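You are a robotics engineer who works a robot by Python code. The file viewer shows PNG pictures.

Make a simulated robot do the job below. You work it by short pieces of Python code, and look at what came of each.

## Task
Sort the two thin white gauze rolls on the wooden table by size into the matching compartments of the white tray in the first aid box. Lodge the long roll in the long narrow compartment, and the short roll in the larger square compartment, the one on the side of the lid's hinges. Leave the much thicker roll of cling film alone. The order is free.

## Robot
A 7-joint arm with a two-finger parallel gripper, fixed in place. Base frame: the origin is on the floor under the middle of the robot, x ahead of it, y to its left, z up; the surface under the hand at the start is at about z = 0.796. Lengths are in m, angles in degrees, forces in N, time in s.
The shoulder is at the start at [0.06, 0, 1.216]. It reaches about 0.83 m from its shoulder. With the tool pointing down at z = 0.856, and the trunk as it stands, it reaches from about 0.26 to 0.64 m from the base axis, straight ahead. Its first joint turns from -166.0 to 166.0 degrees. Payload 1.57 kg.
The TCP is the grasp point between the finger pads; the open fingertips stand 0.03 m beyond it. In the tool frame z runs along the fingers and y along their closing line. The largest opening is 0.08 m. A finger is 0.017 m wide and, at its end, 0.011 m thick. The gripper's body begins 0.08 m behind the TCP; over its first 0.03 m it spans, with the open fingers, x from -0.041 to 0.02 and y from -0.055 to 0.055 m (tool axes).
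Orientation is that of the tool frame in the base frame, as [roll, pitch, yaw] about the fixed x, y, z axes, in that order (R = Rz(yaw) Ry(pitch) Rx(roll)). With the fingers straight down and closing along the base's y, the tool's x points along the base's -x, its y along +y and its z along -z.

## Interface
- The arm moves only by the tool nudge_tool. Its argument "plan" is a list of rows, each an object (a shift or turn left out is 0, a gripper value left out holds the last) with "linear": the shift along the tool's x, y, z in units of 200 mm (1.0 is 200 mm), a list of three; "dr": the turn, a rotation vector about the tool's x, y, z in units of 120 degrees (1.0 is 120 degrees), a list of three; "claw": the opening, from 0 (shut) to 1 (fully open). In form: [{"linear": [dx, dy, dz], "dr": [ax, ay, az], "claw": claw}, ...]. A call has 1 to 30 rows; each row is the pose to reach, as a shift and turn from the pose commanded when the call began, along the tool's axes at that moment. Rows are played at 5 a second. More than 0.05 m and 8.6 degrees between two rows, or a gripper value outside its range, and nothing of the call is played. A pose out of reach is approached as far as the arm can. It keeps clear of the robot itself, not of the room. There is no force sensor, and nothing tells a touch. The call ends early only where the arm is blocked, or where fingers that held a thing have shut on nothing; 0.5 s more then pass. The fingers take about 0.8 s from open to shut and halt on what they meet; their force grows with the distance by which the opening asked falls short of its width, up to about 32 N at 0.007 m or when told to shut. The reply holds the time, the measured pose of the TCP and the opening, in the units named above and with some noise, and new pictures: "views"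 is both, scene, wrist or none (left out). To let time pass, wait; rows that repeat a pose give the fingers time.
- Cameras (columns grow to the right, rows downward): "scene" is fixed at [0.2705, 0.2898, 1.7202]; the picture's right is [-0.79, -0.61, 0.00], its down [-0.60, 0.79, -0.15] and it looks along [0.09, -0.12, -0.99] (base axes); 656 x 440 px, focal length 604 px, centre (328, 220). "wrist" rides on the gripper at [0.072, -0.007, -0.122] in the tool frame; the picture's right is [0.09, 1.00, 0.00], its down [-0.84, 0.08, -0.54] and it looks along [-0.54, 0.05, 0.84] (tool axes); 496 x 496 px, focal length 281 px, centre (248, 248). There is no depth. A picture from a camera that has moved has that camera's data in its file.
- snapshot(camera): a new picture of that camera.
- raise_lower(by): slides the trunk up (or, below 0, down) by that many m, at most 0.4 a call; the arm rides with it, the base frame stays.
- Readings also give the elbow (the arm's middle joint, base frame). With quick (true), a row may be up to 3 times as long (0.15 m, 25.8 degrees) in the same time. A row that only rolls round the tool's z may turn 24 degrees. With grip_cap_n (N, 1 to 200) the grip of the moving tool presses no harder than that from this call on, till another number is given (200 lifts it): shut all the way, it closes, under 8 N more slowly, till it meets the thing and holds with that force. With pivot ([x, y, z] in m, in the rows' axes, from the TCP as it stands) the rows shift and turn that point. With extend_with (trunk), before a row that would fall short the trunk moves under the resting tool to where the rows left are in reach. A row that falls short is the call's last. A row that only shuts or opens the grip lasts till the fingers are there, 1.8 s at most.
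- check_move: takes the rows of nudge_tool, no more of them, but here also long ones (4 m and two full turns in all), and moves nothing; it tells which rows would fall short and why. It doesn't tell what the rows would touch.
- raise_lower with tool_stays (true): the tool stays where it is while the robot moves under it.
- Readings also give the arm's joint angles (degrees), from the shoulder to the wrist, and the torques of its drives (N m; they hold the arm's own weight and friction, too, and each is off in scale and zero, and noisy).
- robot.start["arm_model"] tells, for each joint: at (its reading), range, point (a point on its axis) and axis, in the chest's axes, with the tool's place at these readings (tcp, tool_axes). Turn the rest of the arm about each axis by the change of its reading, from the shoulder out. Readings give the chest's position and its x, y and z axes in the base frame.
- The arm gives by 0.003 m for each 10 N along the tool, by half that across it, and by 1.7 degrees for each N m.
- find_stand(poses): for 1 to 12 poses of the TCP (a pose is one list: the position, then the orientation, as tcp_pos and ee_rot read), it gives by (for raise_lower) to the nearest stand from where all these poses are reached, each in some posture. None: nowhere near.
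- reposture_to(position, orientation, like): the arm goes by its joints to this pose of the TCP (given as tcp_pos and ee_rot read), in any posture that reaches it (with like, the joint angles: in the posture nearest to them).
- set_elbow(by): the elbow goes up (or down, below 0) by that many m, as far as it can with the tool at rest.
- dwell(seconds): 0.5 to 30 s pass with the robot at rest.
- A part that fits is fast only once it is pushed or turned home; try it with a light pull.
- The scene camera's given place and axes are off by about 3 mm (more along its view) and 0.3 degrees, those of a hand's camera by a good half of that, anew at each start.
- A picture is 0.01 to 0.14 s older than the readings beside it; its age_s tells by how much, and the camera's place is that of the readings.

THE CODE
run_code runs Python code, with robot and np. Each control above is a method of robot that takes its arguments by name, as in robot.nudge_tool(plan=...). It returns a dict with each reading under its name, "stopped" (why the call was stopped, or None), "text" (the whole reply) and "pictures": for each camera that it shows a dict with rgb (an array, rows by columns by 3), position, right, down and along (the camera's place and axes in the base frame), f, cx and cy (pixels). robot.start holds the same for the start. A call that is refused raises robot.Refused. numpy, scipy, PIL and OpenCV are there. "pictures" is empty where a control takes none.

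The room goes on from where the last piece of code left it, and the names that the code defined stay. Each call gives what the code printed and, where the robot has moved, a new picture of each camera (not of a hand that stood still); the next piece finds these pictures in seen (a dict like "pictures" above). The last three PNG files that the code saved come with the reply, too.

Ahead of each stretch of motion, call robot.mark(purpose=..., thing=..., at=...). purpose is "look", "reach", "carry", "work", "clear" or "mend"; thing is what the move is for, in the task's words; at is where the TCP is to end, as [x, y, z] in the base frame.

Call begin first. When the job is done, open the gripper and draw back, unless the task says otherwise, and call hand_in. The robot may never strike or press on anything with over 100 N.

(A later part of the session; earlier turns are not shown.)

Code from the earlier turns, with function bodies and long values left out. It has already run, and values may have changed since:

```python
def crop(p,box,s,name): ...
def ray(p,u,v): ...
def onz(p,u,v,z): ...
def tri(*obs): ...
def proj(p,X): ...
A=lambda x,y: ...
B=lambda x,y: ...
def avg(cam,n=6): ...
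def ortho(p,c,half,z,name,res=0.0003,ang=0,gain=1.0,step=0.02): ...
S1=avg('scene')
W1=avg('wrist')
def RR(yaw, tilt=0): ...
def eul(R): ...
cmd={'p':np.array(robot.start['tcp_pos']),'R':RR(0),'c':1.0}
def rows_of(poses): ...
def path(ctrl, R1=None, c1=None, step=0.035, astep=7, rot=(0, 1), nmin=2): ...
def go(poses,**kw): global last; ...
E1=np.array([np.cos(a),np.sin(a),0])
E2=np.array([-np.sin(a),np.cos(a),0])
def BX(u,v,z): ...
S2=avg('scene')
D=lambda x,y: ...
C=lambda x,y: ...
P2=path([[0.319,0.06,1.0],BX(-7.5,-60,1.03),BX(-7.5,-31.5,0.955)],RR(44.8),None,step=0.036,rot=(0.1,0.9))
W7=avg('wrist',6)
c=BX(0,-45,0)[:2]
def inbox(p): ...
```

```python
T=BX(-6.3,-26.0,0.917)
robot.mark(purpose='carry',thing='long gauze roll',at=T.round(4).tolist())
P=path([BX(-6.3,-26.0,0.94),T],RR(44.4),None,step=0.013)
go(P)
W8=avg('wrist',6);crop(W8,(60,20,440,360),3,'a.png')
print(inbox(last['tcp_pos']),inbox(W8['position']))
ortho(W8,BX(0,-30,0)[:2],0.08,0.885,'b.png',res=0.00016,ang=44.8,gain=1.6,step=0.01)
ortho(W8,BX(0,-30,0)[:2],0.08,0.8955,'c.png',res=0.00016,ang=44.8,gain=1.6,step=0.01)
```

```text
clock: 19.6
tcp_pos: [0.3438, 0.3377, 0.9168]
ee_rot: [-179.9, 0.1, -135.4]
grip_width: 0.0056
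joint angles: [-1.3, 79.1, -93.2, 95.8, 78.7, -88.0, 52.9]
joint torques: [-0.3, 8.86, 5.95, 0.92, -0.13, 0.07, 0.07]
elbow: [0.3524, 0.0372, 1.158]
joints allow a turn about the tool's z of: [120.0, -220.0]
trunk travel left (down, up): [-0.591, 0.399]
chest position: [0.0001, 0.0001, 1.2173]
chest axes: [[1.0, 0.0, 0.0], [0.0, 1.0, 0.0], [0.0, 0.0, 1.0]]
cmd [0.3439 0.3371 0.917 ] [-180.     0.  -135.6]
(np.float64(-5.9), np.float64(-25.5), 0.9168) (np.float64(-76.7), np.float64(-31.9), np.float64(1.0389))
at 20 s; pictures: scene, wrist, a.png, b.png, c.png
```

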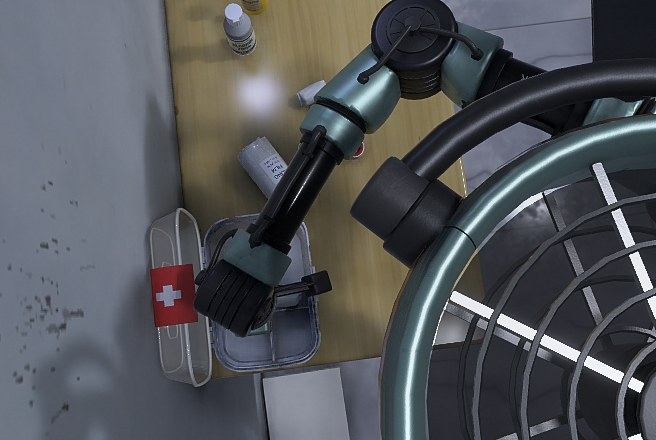

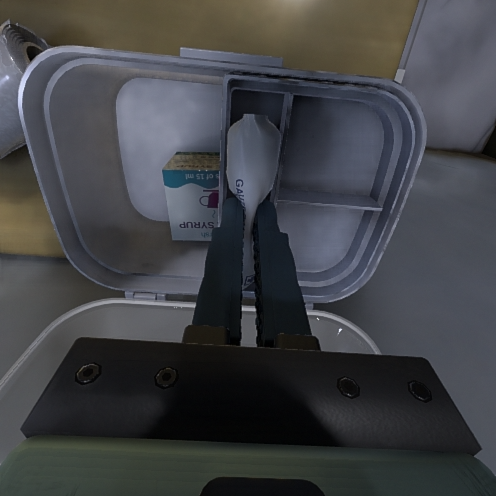

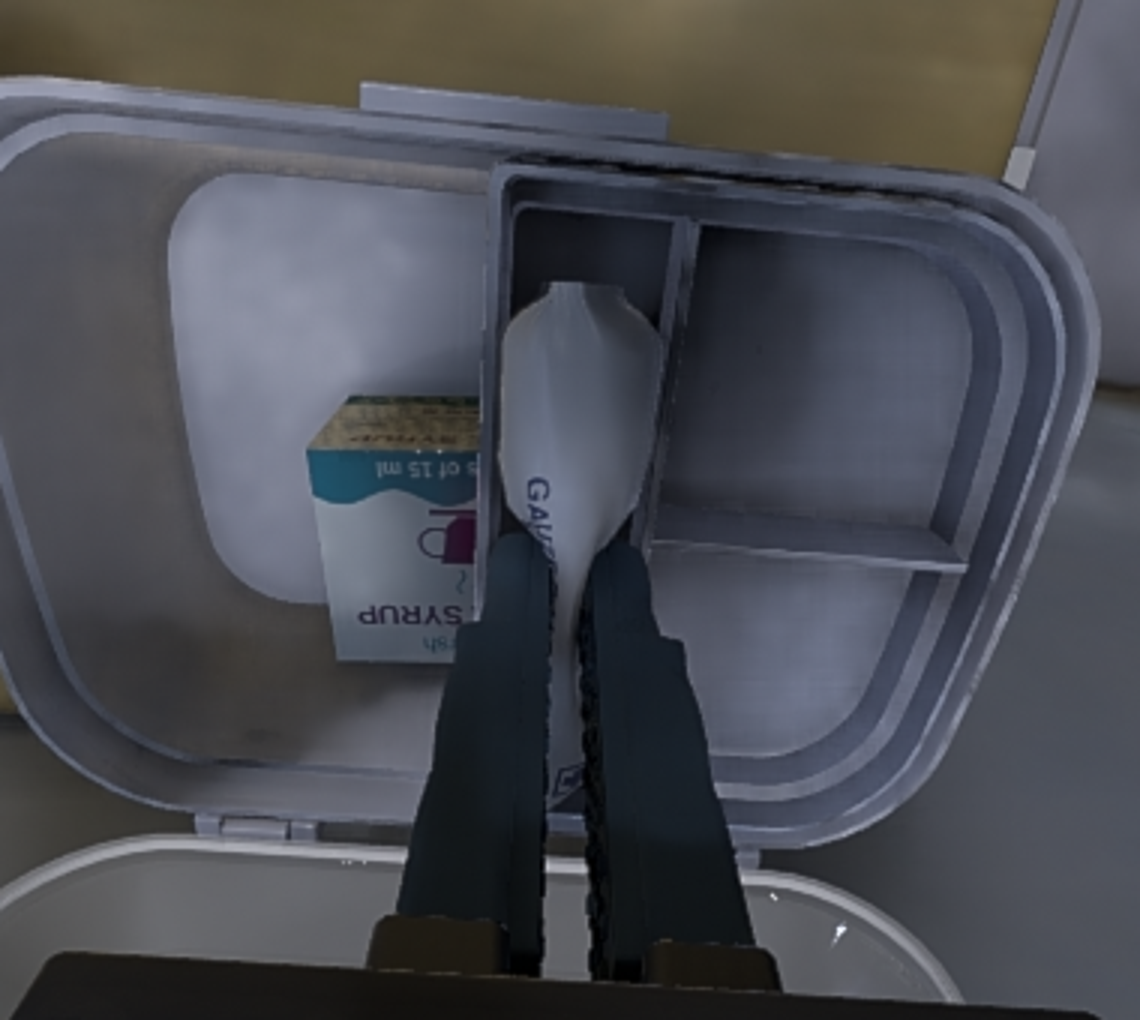

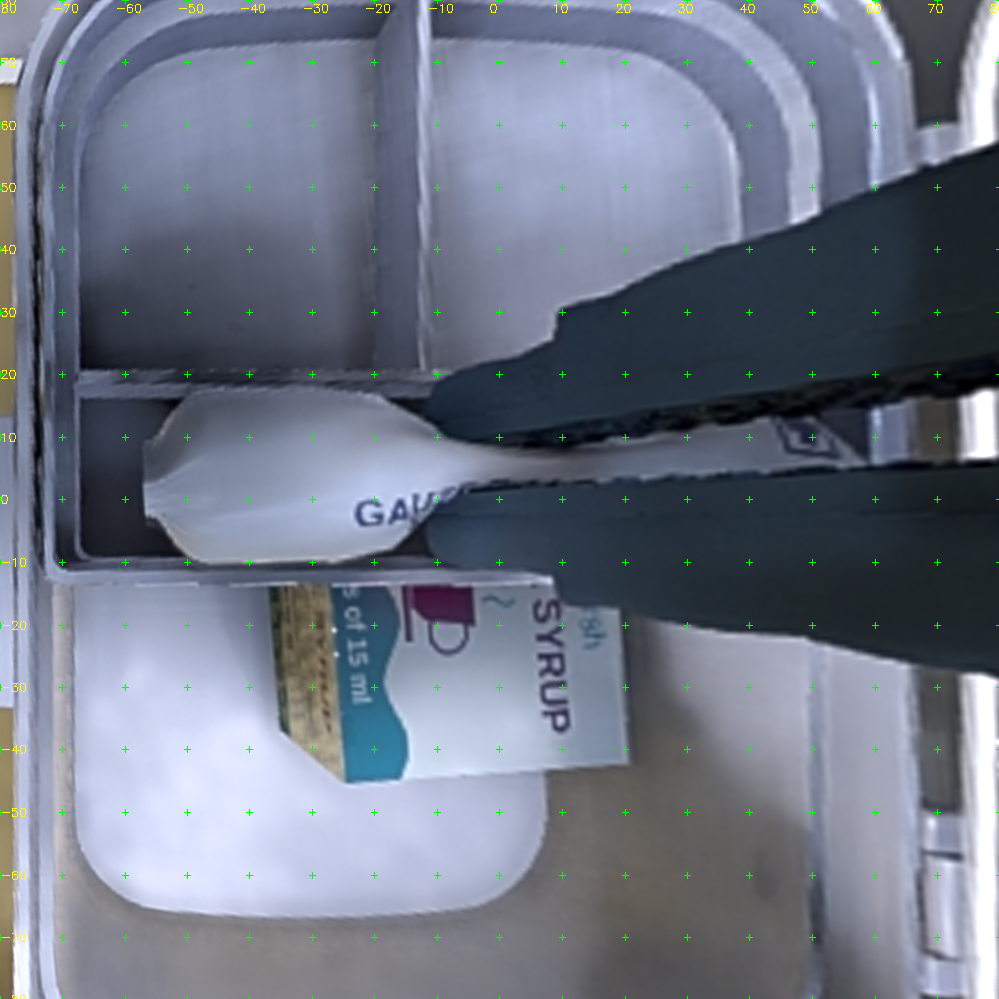

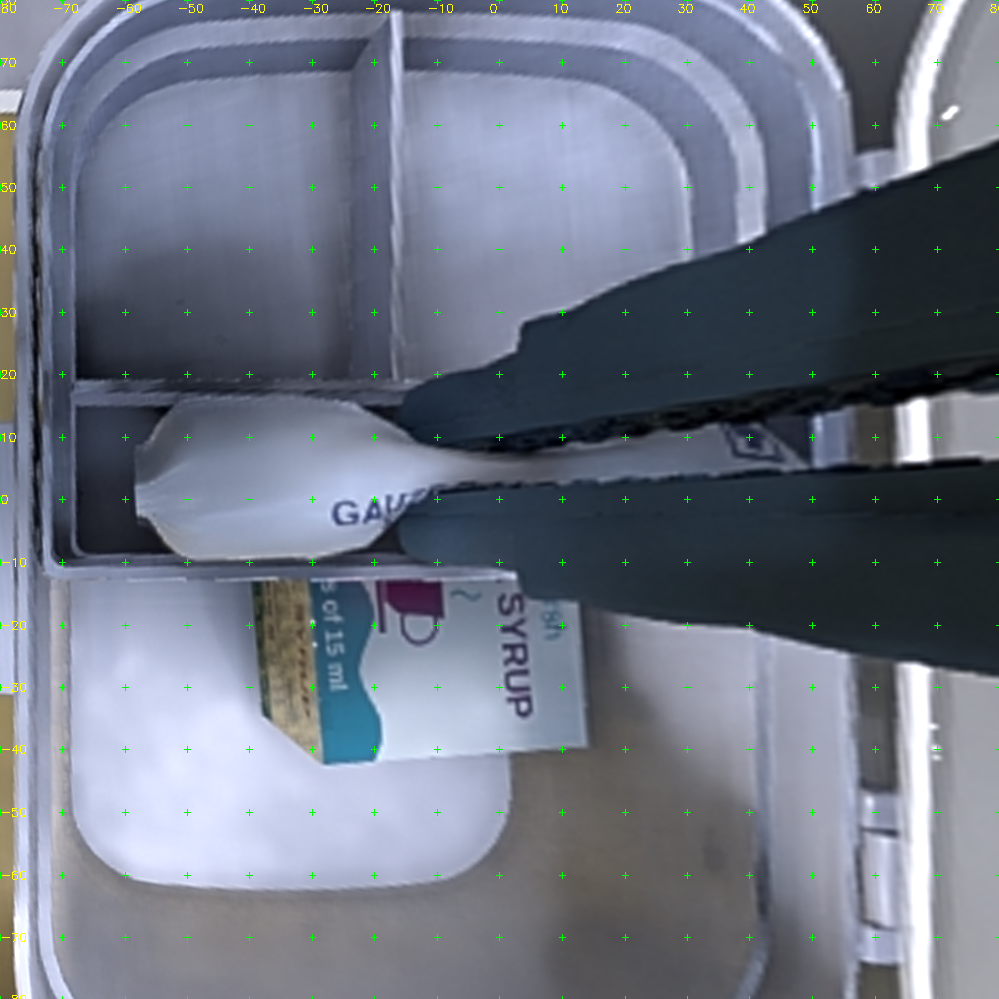

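```python
robot.mark(purpose='clear',thing='long gauze roll',at=T.round(4).tolist())
go([(T,cmd['R'],0.39)])
W9=avg('wrist',6);crop(W9,(60,20,440,360),3,'a.png')
ortho(W9,BX(0,-30,0)[:2],0.08,0.878,'b.png',res=0.00016,ang=44.8,gain=1.6,step=0.01)
```

```text
clock: 20.5
tcp_pos: [0.3437, 0.3376, 0.917]
ee_rot: [-179.9, 0.1, -135.4]
grip_width: 0.031
joint angles: [-1.3, 79.1, -93.2, 95.8, 78.7, -88.0, 52.9]
joint torques: [-0.51, 8.99, 6.0, 0.79, -0.05, -0.02, 0.01]
elbow: [0.3524, 0.0372, 1.158]
joints allow a turn about the tool's z of: [120.0, -220.0]
trunk travel left (down, up): [-0.591, 0.399]
chest position: [0.0001, 0.0001, 1.2173]
chest axes: [[1.0, 0.0, 0.0], [0.0, 1.0, 0.0], [0.0, 0.0, 1.0]]
cmd [0.3439 0.3371 0.917 ] [-180.     0.  -135.6]
at 21 s; pictures: scene, wrist, a.png, b.png
```

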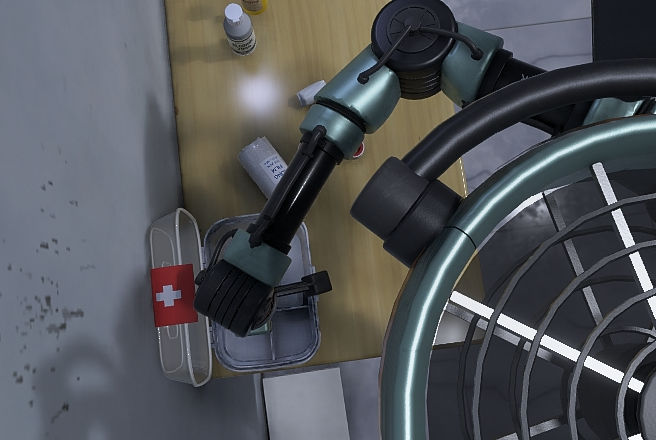

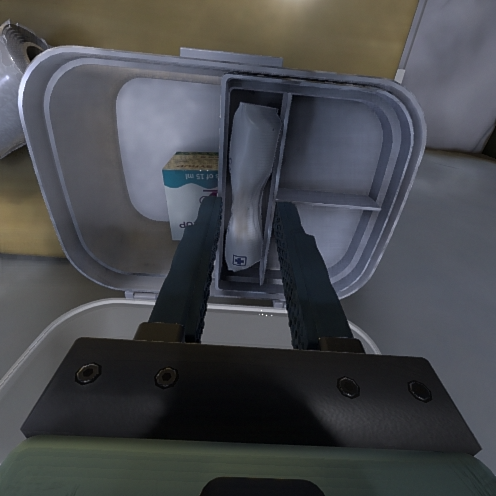

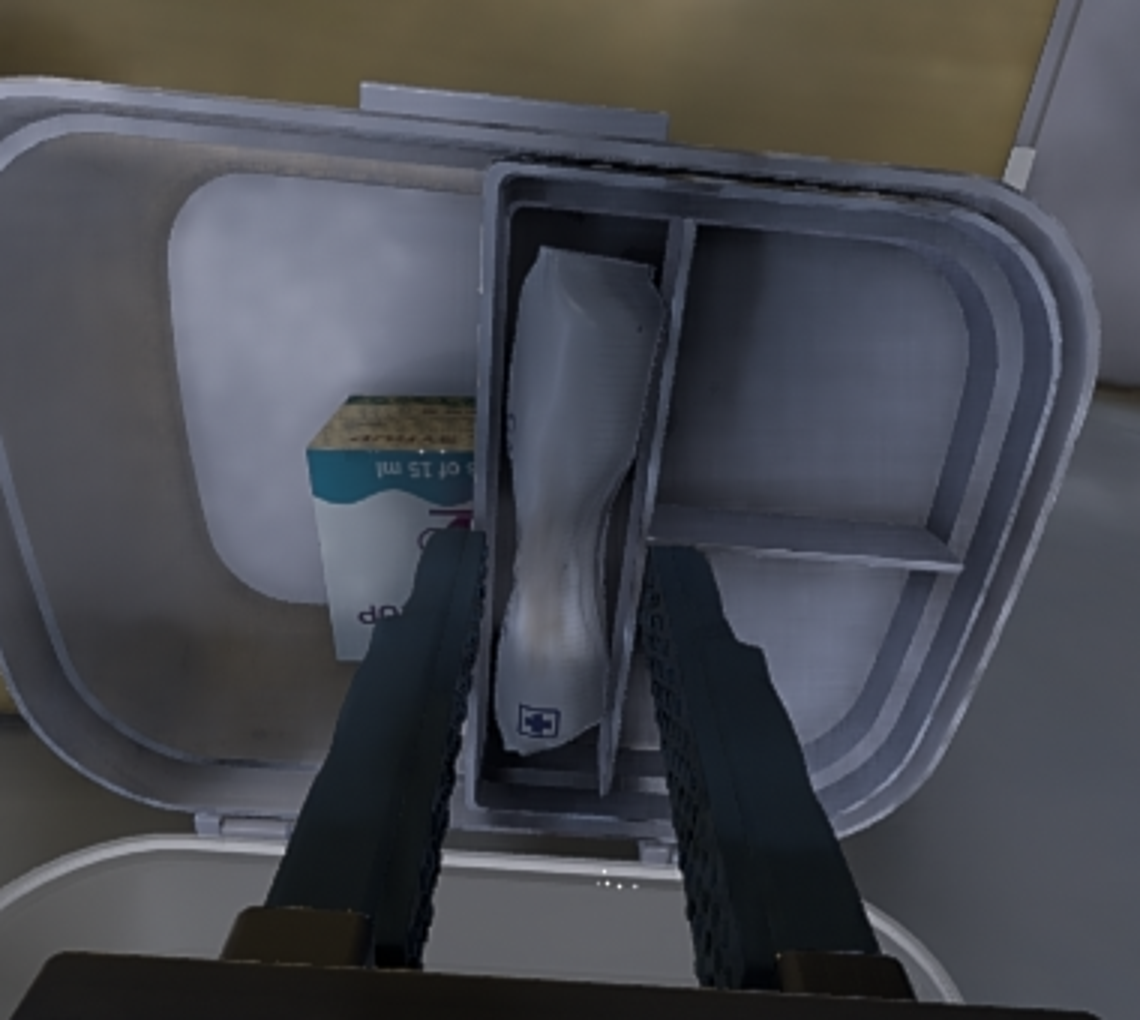

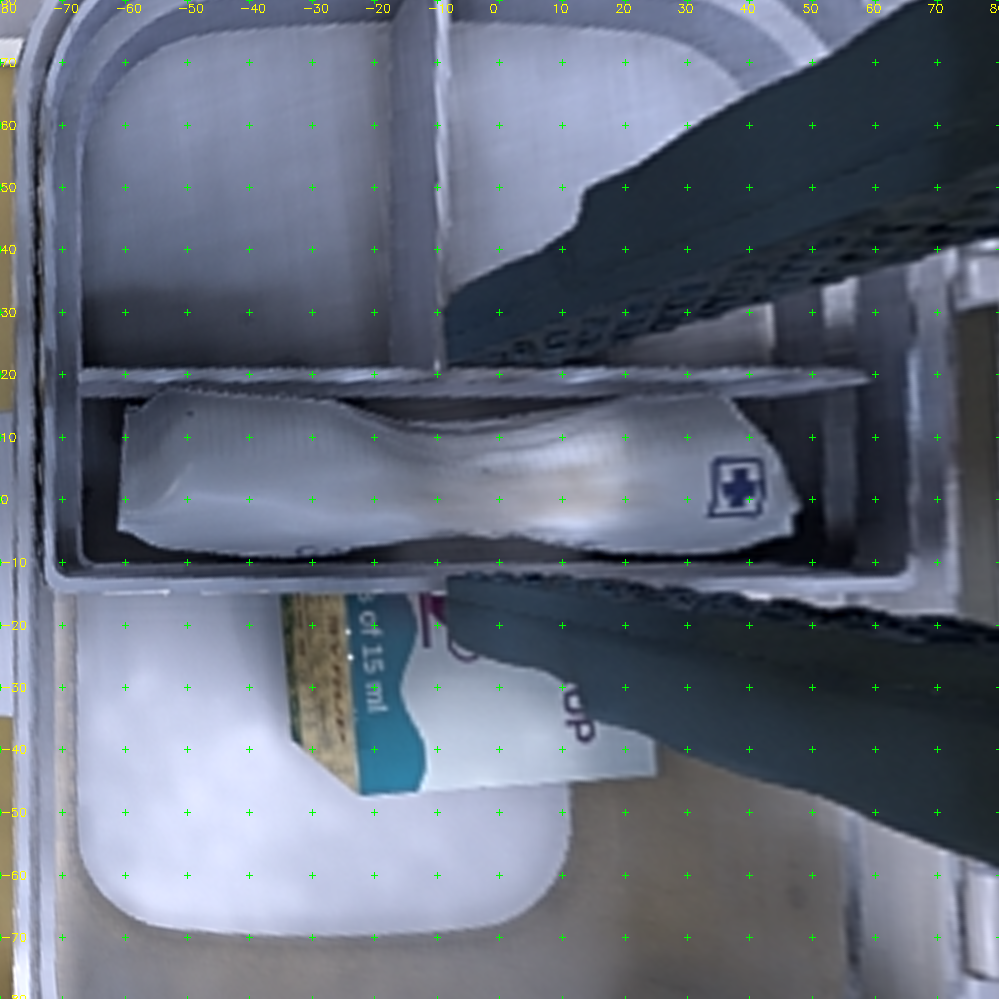

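```python
print(onz(S2,240,45,0.80),onz(S2,234,12,0.90))
Rs_=RR(67.3,12);Cs=np.array([0.4925,0.040,0.8083]);Gs=Cs-Rs_[:,2]*0.022
pre=Gs-Rs_[:,2]*0.06
up=[(BX(-7,-26.5,0.925),cmd['R'],None),(BX(-9,-29,0.945),cmd['R'],None)]
keep=dict(cmd);cmd['p']=up[-1][0]
P=path([BX(-16,-45,1.02),pre+[-0.01,0.01,0.12],pre],Rs_,0.58,step=0.042,rot=(0.15,0.9))
cmd.update(keep);P=up+P
print([tuple(map(float,inbox(p[0]))) for p in P])
chk=robot.check_move(plan=rows_of(P))['text'];print(chk)
if 'every row' in chk:
    robot.mark(purpose='reach',thing='short gauze roll',at=Gs.round(4).tolist())
    go(P)
    W10=avg('wrist',6);S10=avg('scene',6)
    ortho(W10,Cs[:2],0.06,0.808,'a.png',res=0.00014,ang=67.3,gain=1.2,step=0.01)
    ortho(S10,(0.33,0.36),0.09,0.885,'b.png',res=0.00018,ang=44.8,gain=1.7,step=0.01)
```

```text
[0.63907068 0.04120936 0.8       ] [0.63741072 0.0341241  0.9       ]
[(-7.0, -26.5, 0.925), (-9.0, -29.0, 0.945), (-11.6, -35.3, 0.9583), (-18.1, -51.9, 0.9724), (-27.8, -77.3, 0.9829), (-39.8, -108.6, 0.9895), (-53.1, -143.8, 0.9921), (-67.0, -181.0, 0.9907), (-81.1, -218.7, 0.9853), (-94.4, -255.0, 0.9758), (-106.3, -288.0, 0.9621), (-116.0, -315.4, 0.9442), (-122.4, -334.7, 0.9234), (-125.4, -344.8, 0.9032), (-125.9, -348.1, 0.8885)]
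every row is in reach
clock: 24.2
tcp_pos: [0.4862, 0.0223, 0.8883]
ee_rot: [179.9, 11.8, -112.7]
grip_width: 0.0464
joint angles: [56.0, 74.1, -96.3, 102.5, 77.2, -76.4, -20.3]
joint torques: [-0.76, 8.01, 5.76, 1.54, -0.06, 0.21, 0.06]
elbow: [0.245, -0.2207, 1.1308]
joints allow a turn about the tool's z of: [210.0, -150.0]
trunk travel left (down, up): [-0.591, 0.399]
chest position: [-0.0001, -0.0003, 1.2161]
chest axes: [[1.0, 0.0, 0.0], [0.0, 1.0, 0.0], [0.0, 0.0, 1.0]]
cmd [0.4859 0.0243 0.8885] [-180.    12.  -112.7]
at 24 s; pictures: scene, wrist, a.png, b.png
```

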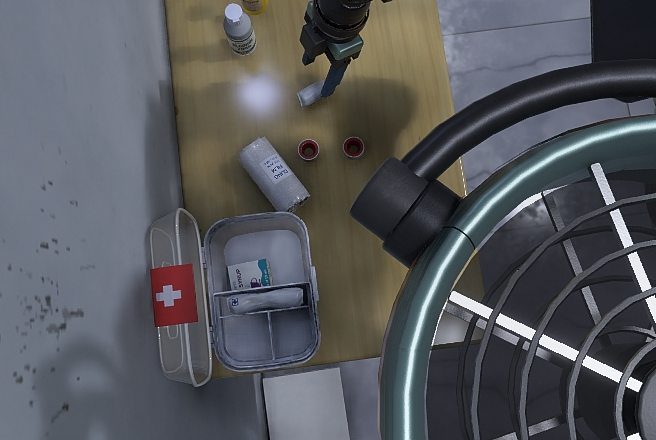

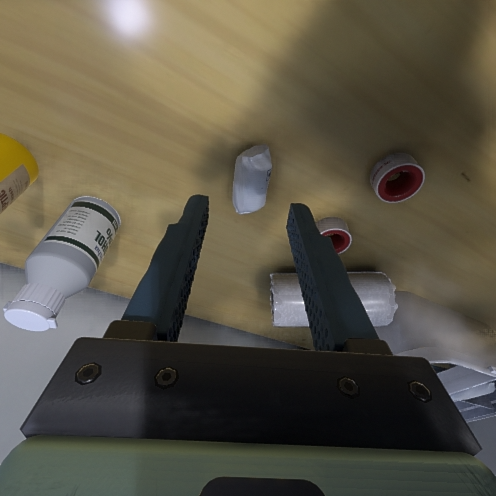

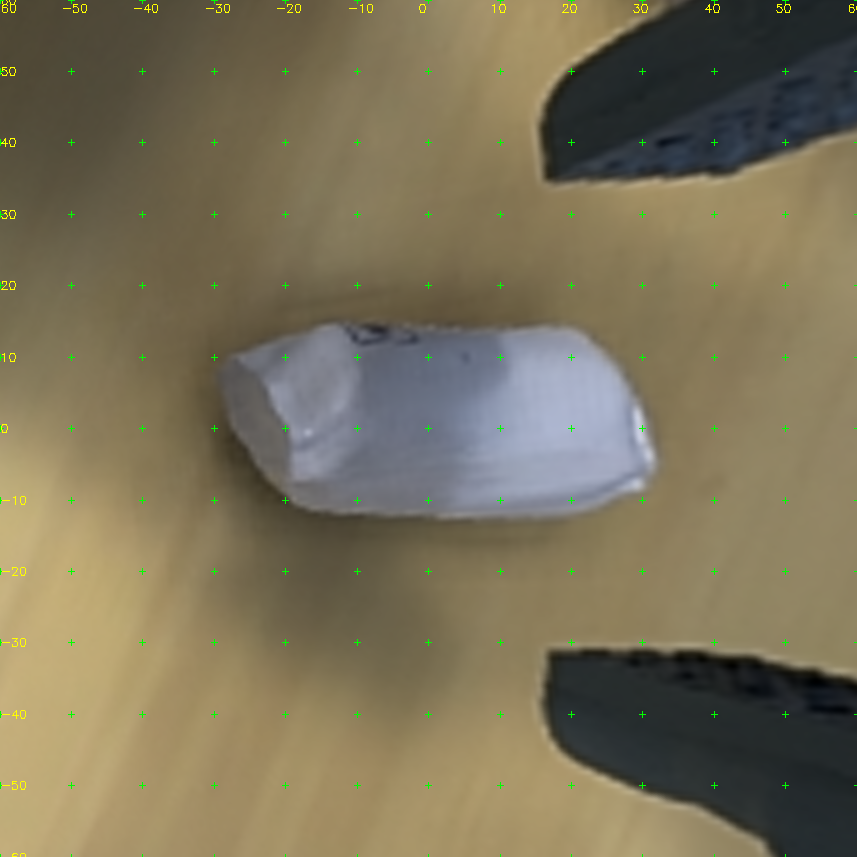

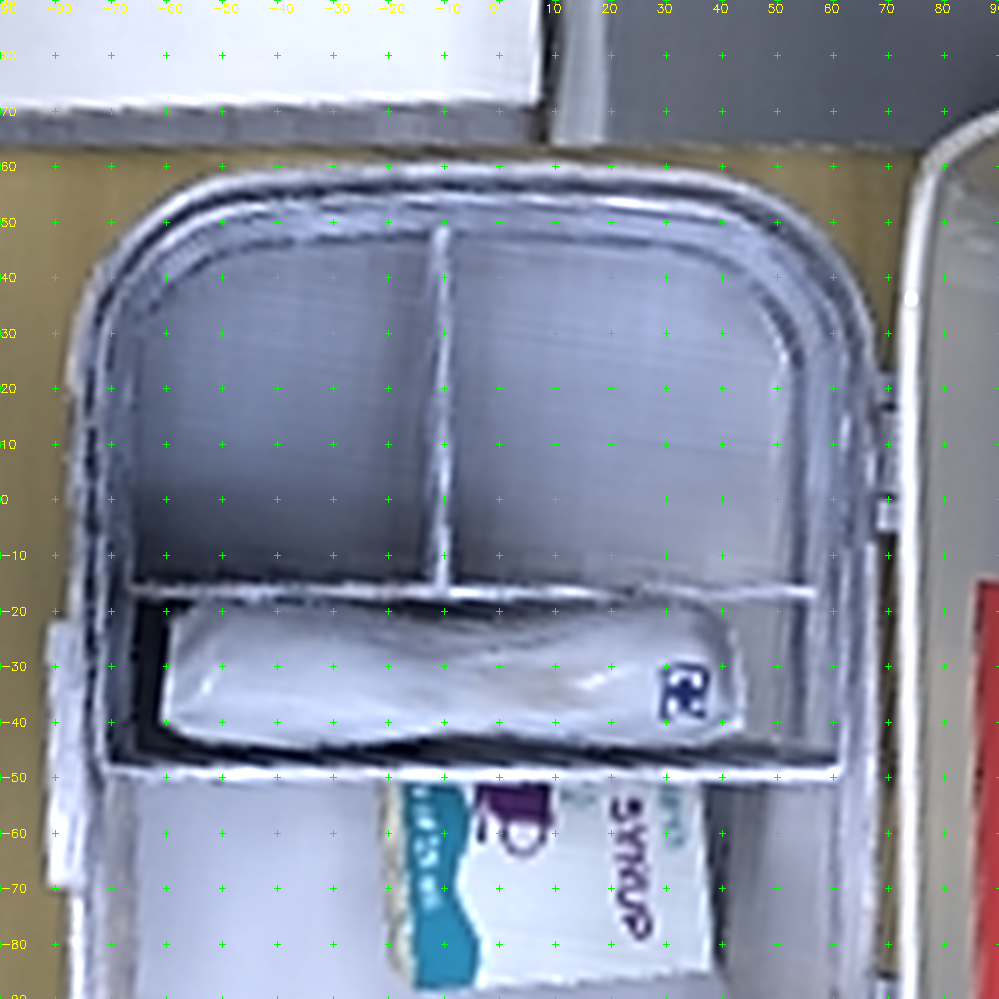

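```python
Rs_=RR(66.6,12);Cs=np.array([0.4922,0.0405,0.8080]);Gs=Cs-Rs_[:,2]*0.022
P=path([Gs],Rs_,None,step=0.02)+[(Gs,Rs_,0.0)]
go(P,grip_cap_n=7)
W11=avg('wrist',4);crop(W11,(130,80,370,320),4,'a.png')
```

```text
clock: 28.3
tcp_pos: [0.4897, 0.0364, 0.8294]
ee_rot: [-180.0, 11.9, -113.6]
grip_width: 0.0098
joint angles: [53.0, 69.0, -101.3, 96.7, 71.7, -70.8, -20.0]
joint torques: [-0.28, 8.29, 5.8, 1.49, 0.0, 0.19, 0.03]
elbow: [0.2539, -0.2037, 1.1009]
joints allow a turn about the tool's z of: [220.0, -150.0]
trunk travel left (down, up): [-0.591, 0.399]
chest position: [-0.0001, -0.0003, 1.2162]
chest axes: [[1.0, 0.0, 0.0], [0.0, 1.0, 0.0], [0.0, 0.0, 1.0]]
cmd [0.4904 0.0363 0.8295] [-180.    12.  -113.4]
at 28 s; pictures: scene, wrist, a.png
```

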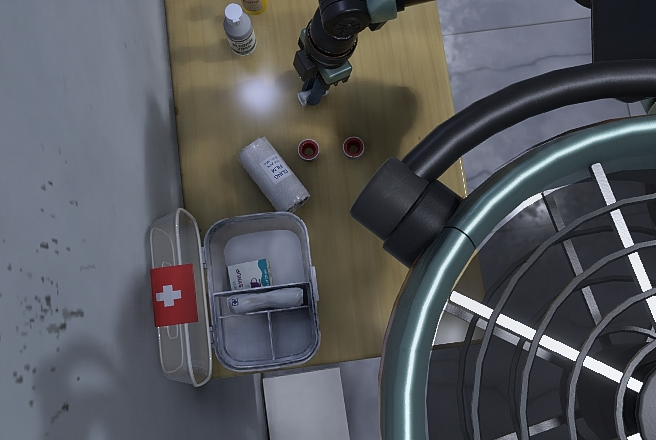

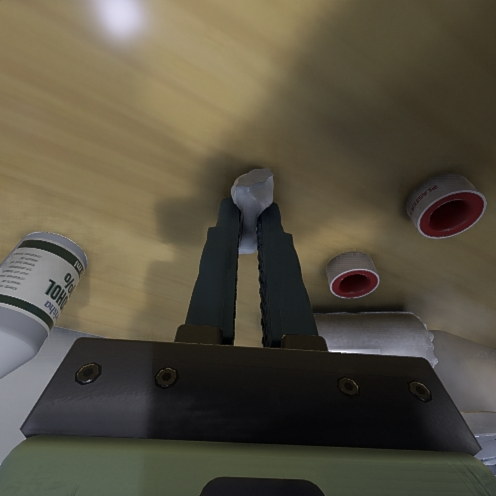

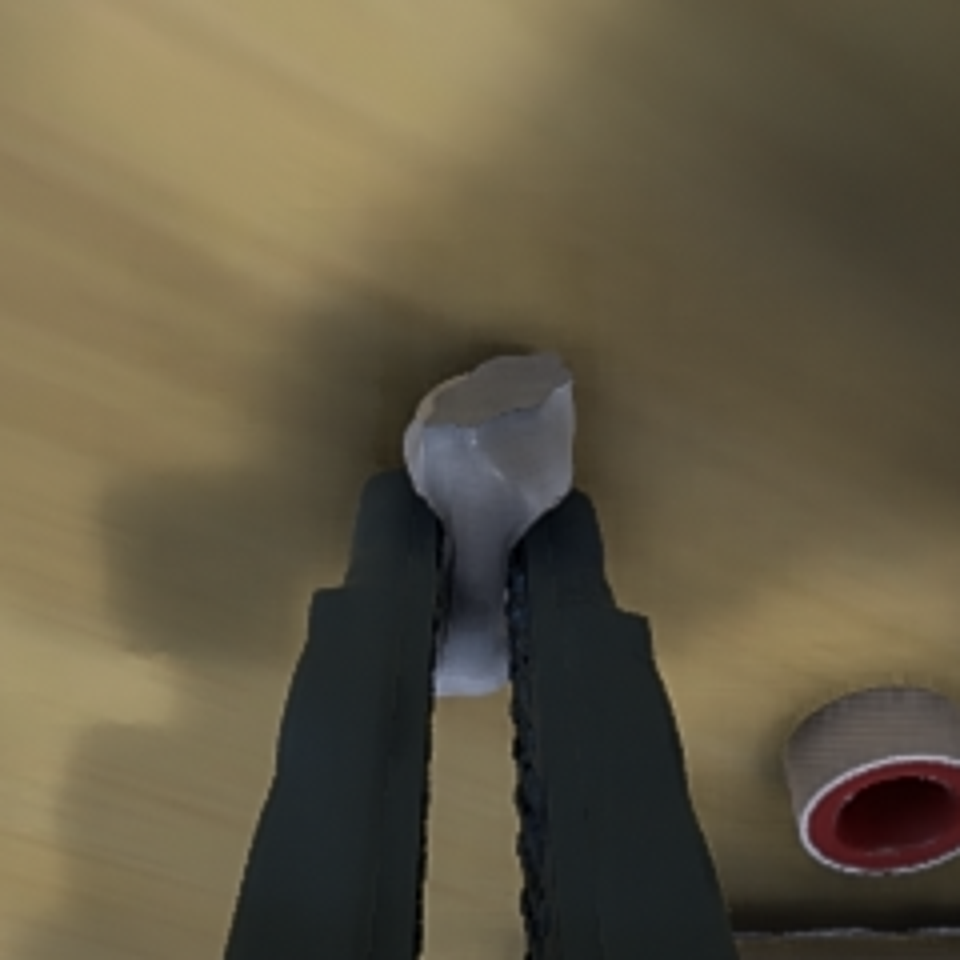

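```python
Rp=RR(44.8,12)
Tp=BX(20.5,19,0.8785)-Rp[:,2]*0.022
hov=BX(19,19,0.918)-Rp[:,2]*0.022
up=[(Gs+[0,0,dz],cmd['R'],None) for dz in (0.004,0.014,0.03)]
keep=dict(cmd);cmd['p']=up[-1][0]
P=path([Gs+[-0.005,0.005,0.19],BX(-15,-10,1.03),hov],Rp,None,step=0.038,rot=(0.05,0.6))
cmd.update(keep);P=up+P
print([tuple(map(float,inbox(p[0]))) for p in P])
chk=robot.check_move(plan=rows_of(P+[(Tp,Rp,None)]))['text'];print(chk)
if 'every row' in chk:
    robot.mark(purpose='carry',thing='short gauze roll',at=Tp.round(4).tolist())
    go(P)
    W12=avg('wrist',6)
    print(inbox(last['tcp_pos']),inbox(cmd['p']),inbox(W12['position']))
    ortho(W12,BX(0,10,0)[:2],0.08,0.884,'a.png',res=0.00016,ang=44.8,gain=1.6,step=0.01)
    ortho(W12,BX(0,10,0)[:2],0.08,0.918,'b.png',res=0.00016,ang=44.8,gain=1.6,step=0.01)
    ortho(W12,BX(0,10,0)[:2],0.08,0.865,'c.png',res=0.00016,ang=44.8,gain=1.6,step=0.01)
```

```text
[(-114.3, -342.7, 0.8335), (-114.3, -342.7, 0.8435), (-114.3, -342.7, 0.8595), (-114.1, -341.5, 0.8721), (-113.0, -337.2, 0.8897), (-110.4, -327.7, 0.9104), (-105.7, -311.6, 0.9316), (-98.9, -289.2, 0.9509), (-90.4, -261.7, 0.9671), (-80.7, -230.8, 0.9797), (-70.0, -197.7, 0.9887), (-58.8, -163.6, 0.9942), (-47.3, -129.6, 0.9965), (-35.8, -96.7, 0.9956), (-24.7, -66.0, 0.9916), (-14.0, -38.4, 0.9846), (-4.3, -15.1, 0.9749), (4.0, 2.7, 0.963), (10.4, 13.9, 0.9503), (14.4, 19.0, 0.9395)]
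every row is in reach
clock: 32.8
tcp_pos: [0.3266, 0.3829, 0.9393]
ee_rot: [179.8, 12.0, -134.8]
grip_width: 0.0057
joint angles: [-4.5, 78.4, -90.5, 102.1, 68.2, -86.0, 61.5]
joint torques: [0.27, 8.81, 6.36, 1.15, -0.26, 0.18, 0.01]
elbow: [0.352, 0.0505, 1.1557]
joints allow a turn about the tool's z of: [130.0, -240.0]
trunk travel left (down, up): [-0.591, 0.399]
chest position: [-0.0001, -0.0003, 1.2166]
chest axes: [[1.0, 0.0, 0.0], [0.0, 1.0, 0.0], [0.0, 0.0, 1.0]]
cmd [0.3268 0.3836 0.9395] [-180.    12.  -135.2]
(np.float64(13.7), np.float64(18.6), 0.9393) (np.float64(14.4), np.float64(19.0), np.float64(0.9395)) (np.float64(-80.0), np.float64(10.1), np.float64(1.0458))
at 34 s; pictures: scene, wrist, a.png, b.png, c.png
```

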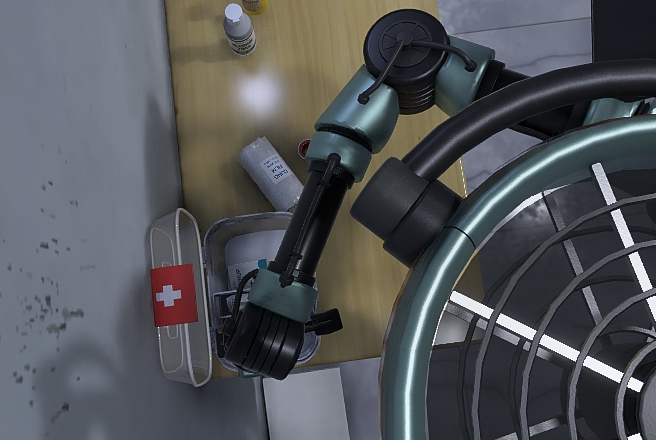

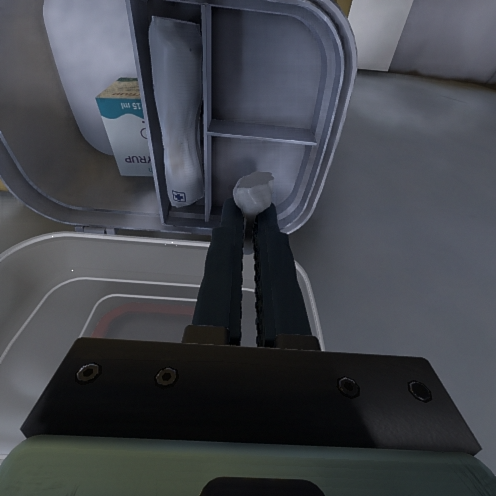

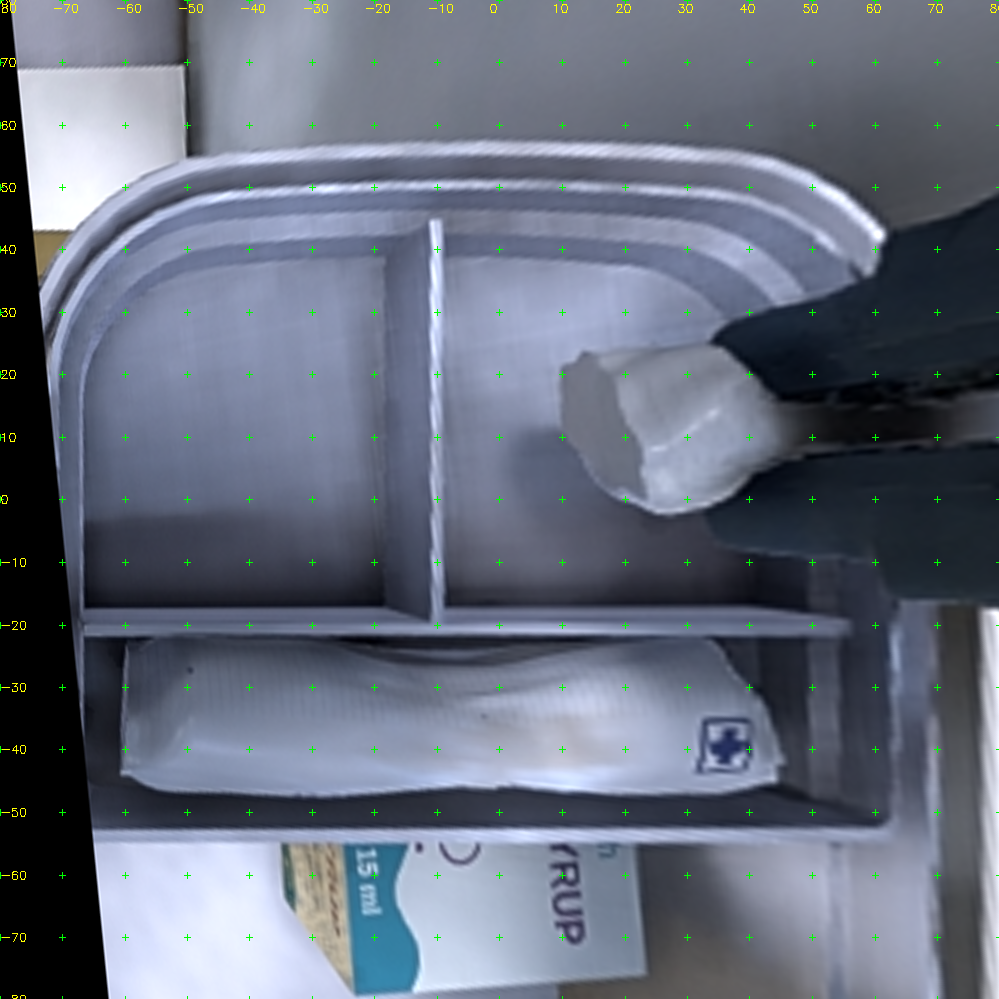

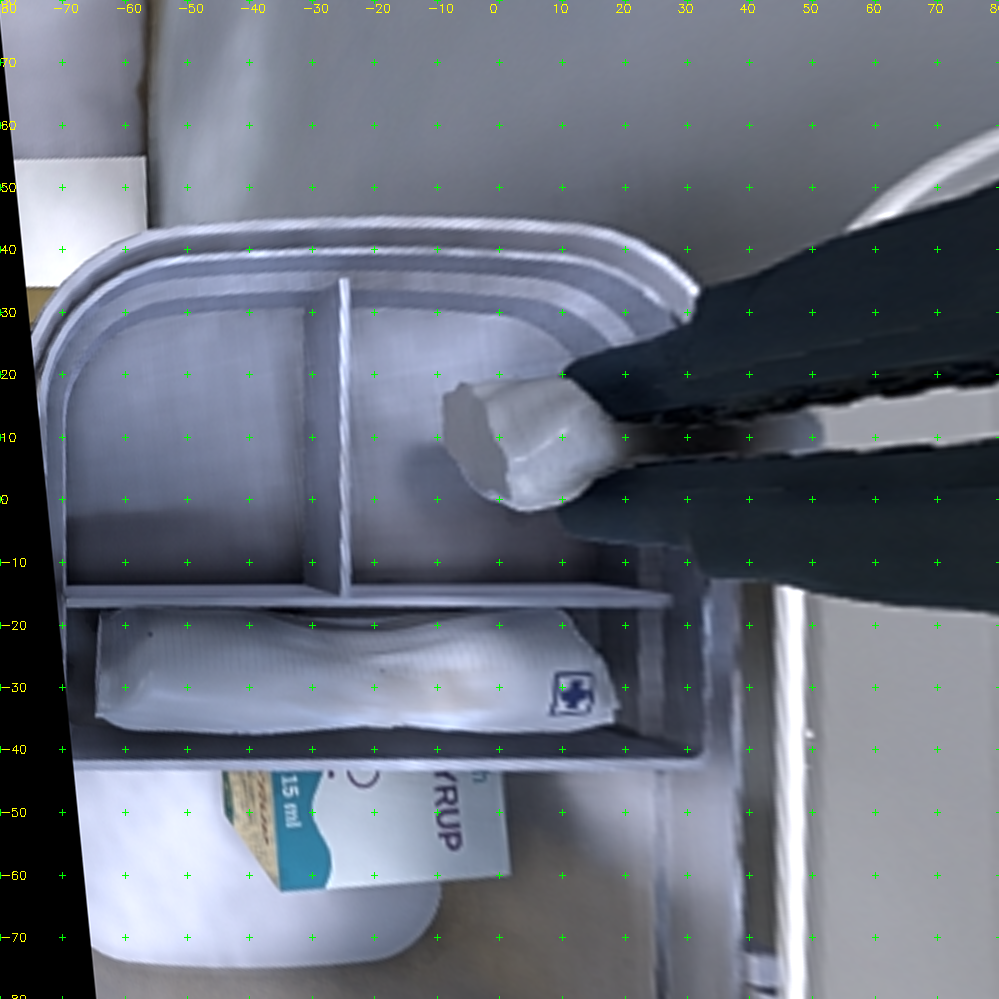

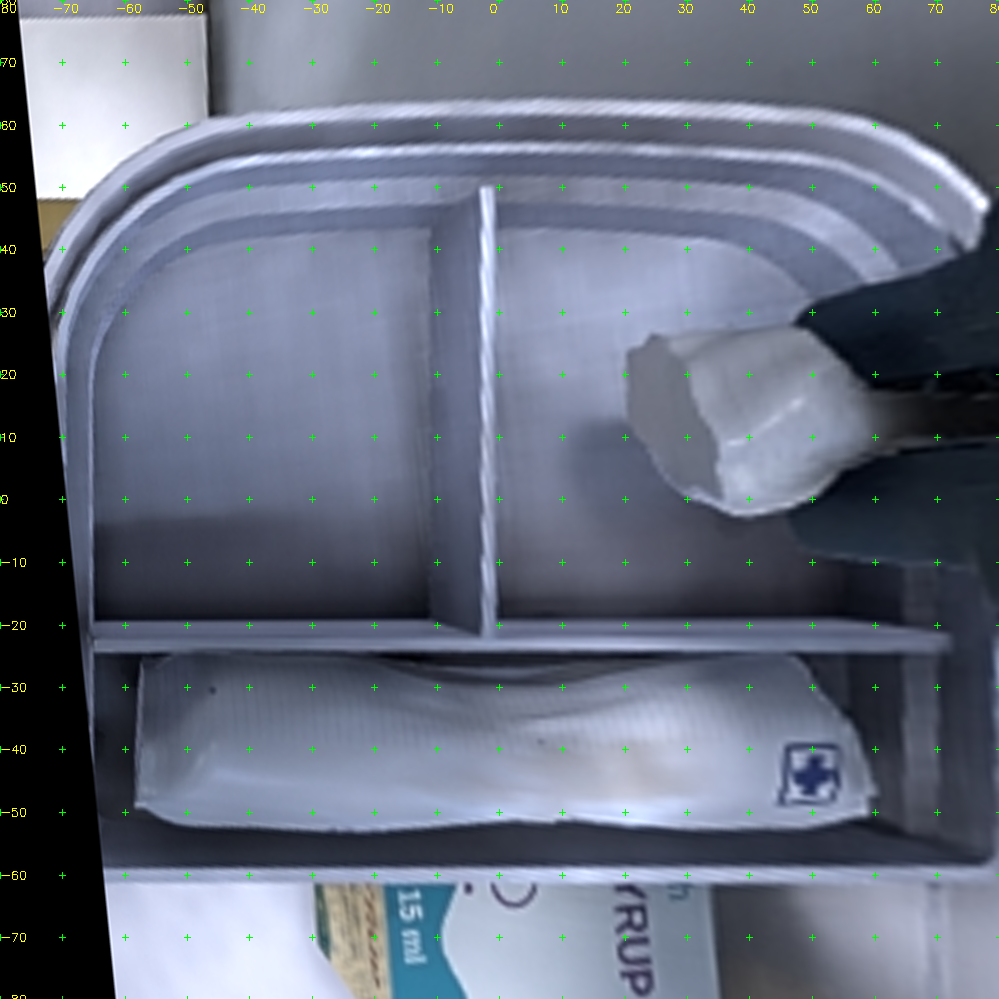

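```python
Tp=BX(21,20.5,0.878)-Rp[:,2]*0.022
robot.mark(purpose='carry',thing='short gauze roll',at=Tp.round(4).tolist())
go(path([Tp+[0,0,0.025],Tp],Rp,None,step=0.013))
W13=avg('wrist',6);print(inbox(last['tcp_pos']),inbox(cmd['p']))
crop(W13,(90,0,410,320),3,'a.png')
ortho(W13,BX(0,10,0)[:2],0.08,0.878,'b.png',res=0.00016,ang=44.8,gain=1.6,step=0.01)
```

```text
clock: 35.0
tcp_pos: [0.3256, 0.3861, 0.8994]
ee_rot: [-179.8, 11.9, -135.1]
grip_width: 0.0057
joint angles: [-5.4, 75.5, -94.6, 99.4, 64.4, -82.3, 61.7]
joint torques: [-0.2, 8.44, 6.12, 1.04, -0.27, 0.16, 0.01]
elbow: [0.3453, 0.0579, 1.1359]
joints allow a turn about the tool's z of: [150.0, -240.0]
trunk travel left (down, up): [-0.591, 0.399]
chest position: [-0.0001, -0.0003, 1.2163]
chest axes: [[1.0, 0.0, 0.0], [0.0, 1.0, 0.0], [0.0, 0.0, 1.0]]
cmd [0.3272 0.3861 0.8995] [ 180.    12.  -135.2]
(np.float64(15.3), np.float64(21.6), 0.8994) (np.float64(16.4), np.float64(20.5), np.float64(0.8995))
at 35 s; pictures: scene, wrist, a.png, b.png
```

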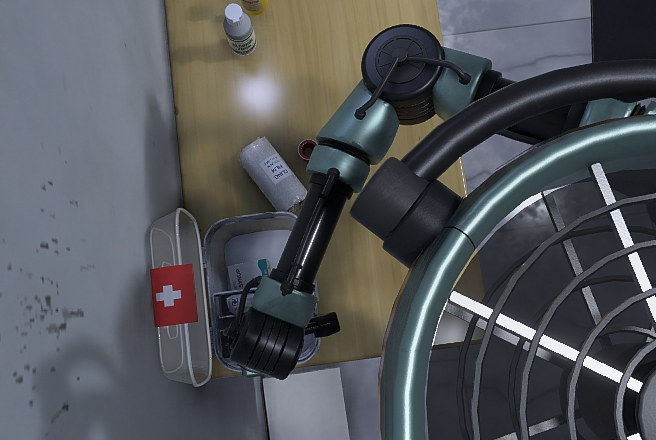

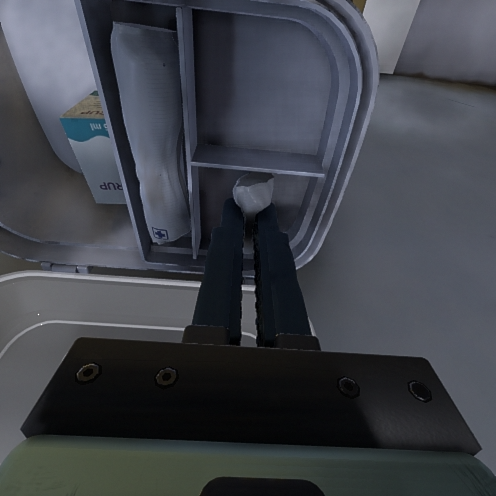

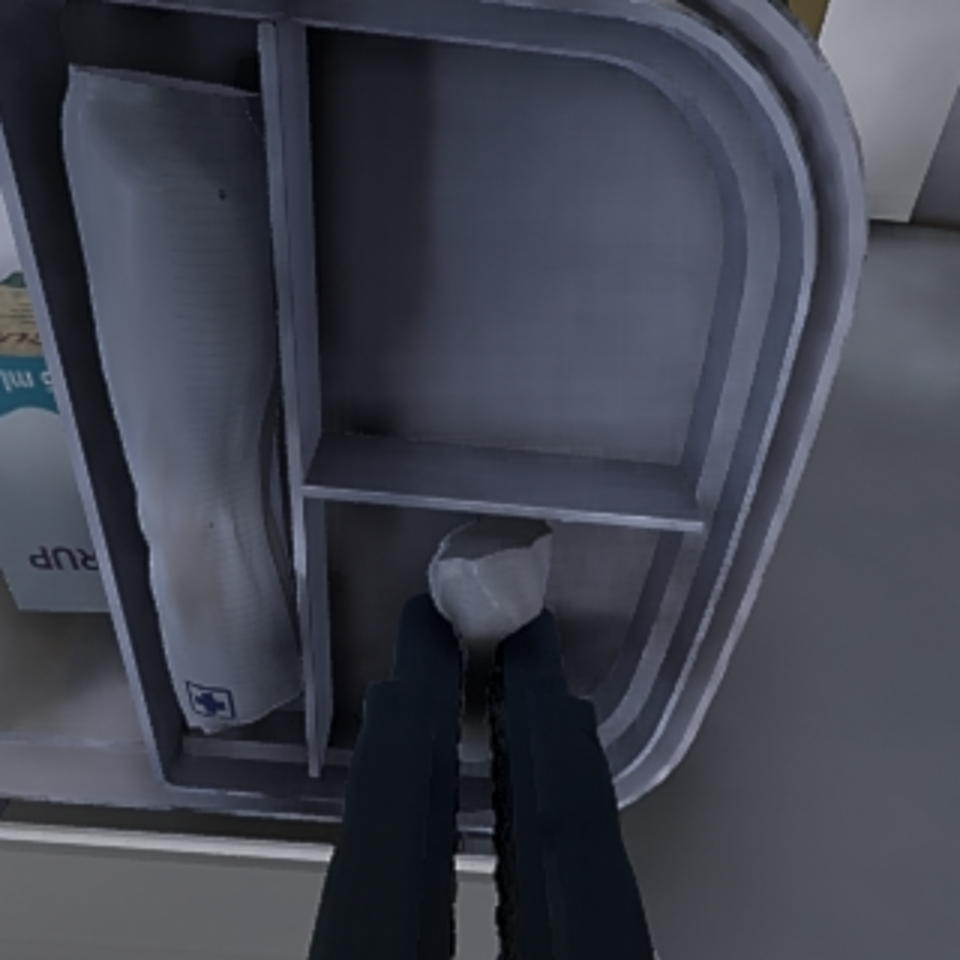

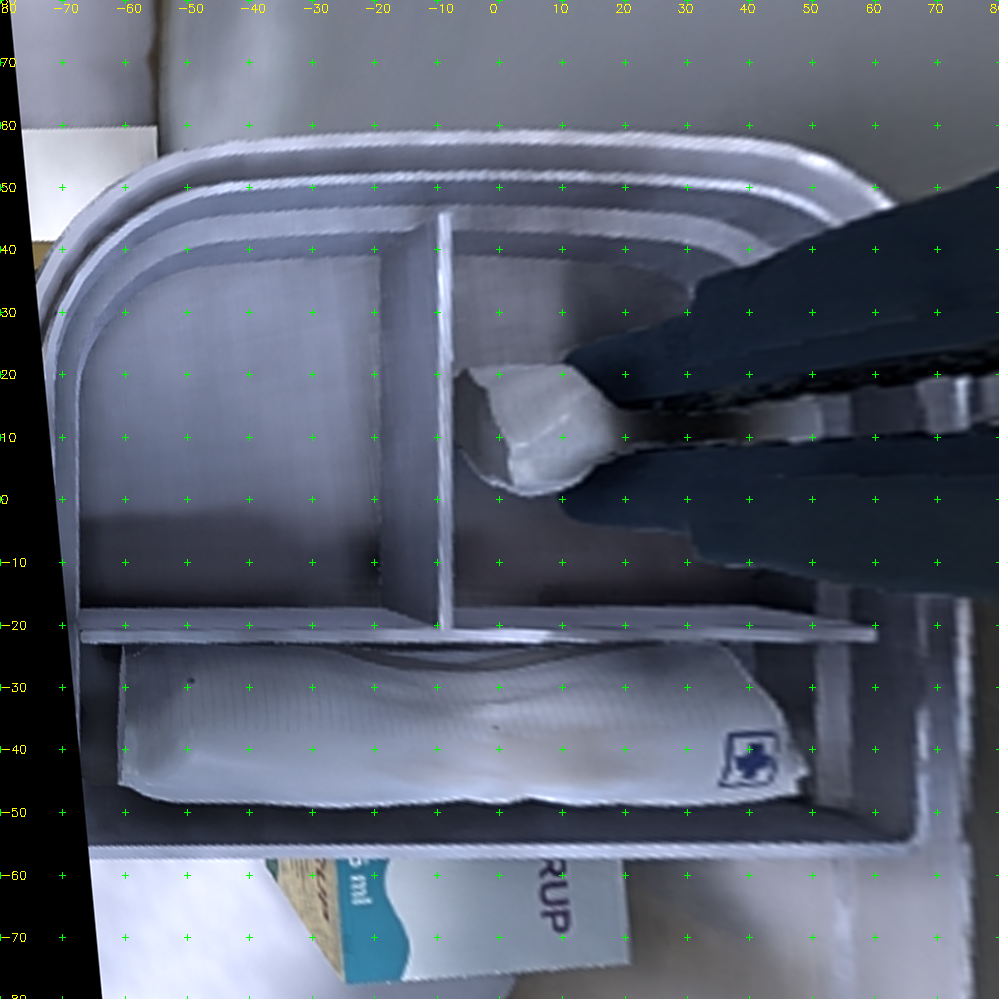

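```python
End=BX(-50,-110,1.07)
robot.mark(purpose='clear',thing='short gauze roll',at=End.round(4).tolist())
go([(Tp,Rp,0.365)])
W14=avg('wrist',3);crop(W14,(90,0,410,320),3,'a.png')
if last['grip_width']>0.027:
    up=[(Tp-Rp[:,2]*d,Rp,None) for d in (0.005,0.016,0.032,0.052)]
    keep=dict(cmd);cmd['p']=up[-1][0]
    P=path([Tp-Rp[:,2]*0.15,End],Rp,1.0,step=0.04)
    cmd.update(keep);P=up+P
    chk=robot.check_move(plan=rows_of(P))['text'];print(chk)
    if 'every row' in chk:
        go(P)
        W15=avg('wrist',6);S15=avg('scene',6)
        ortho(W15,(0.33,0.36),0.09,0.880,'b.png',res=0.00018,ang=44.8,gain=1.5,step=0.01)
        ortho(S15,(0.33,0.36),0.09,0.885,'c.png',res=0.00018,ang=44.8,gain=1.7,step=0.01)
```

```text
clock: 35.6
tcp_pos: [0.3256, 0.3861, 0.8994]
ee_rot: [-179.8, 11.9, -135.1]
grip_width: 0.0289
joint angles: [-5.4, 75.5, -94.6, 99.4, 64.4, -82.3, 61.7]
joint torques: [-0.48, 8.59, 6.26, 1.21, -0.21, 0.06, 0.05]
elbow: [0.3453, 0.0579, 1.1359]
joints allow a turn about the tool's z of: [150.0, -240.0]
trunk travel left (down, up): [-0.591, 0.399]
chest position: [-0.0001, -0.0003, 1.2163]
chest axes: [[1.0, 0.0, 0.0], [0.0, 1.0, 0.0], [0.0, 0.0, 1.0]]
cmd [0.3272 0.3861 0.8995] [ 180.    12.  -135.2]
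every row is in reach
clock: 38.2
tcp_pos: [0.3723, 0.248, 1.0689]
ee_rot: [179.8, 11.9, -134.9]
grip_width: 0.0801
joint angles: [20.0, 85.7, -74.1, 118.5, 84.3, -98.6, 51.3]
joint torques: [-0.7, 8.03, 5.67, -0.13, -0.2, 0.06, 0.05]
elbow: [0.3519, -0.0728, 1.2042]
joints allow a turn about the tool's z of: [120.0, -220.0]
trunk travel left (down, up): [-0.591, 0.399]
chest position: [0.0008, -0.0005, 1.2214]
chest axes: [[1.0, 0.0, -0.0001], [0.0, 1.0, 0.0001], [0.0001, -0.0001, 1.0]]
cmd [0.372  0.2467 1.07  ] [ 180.    12.  -135.2]
at 38 s; pictures: scene, wrist, a.png, b.png, c.png
```

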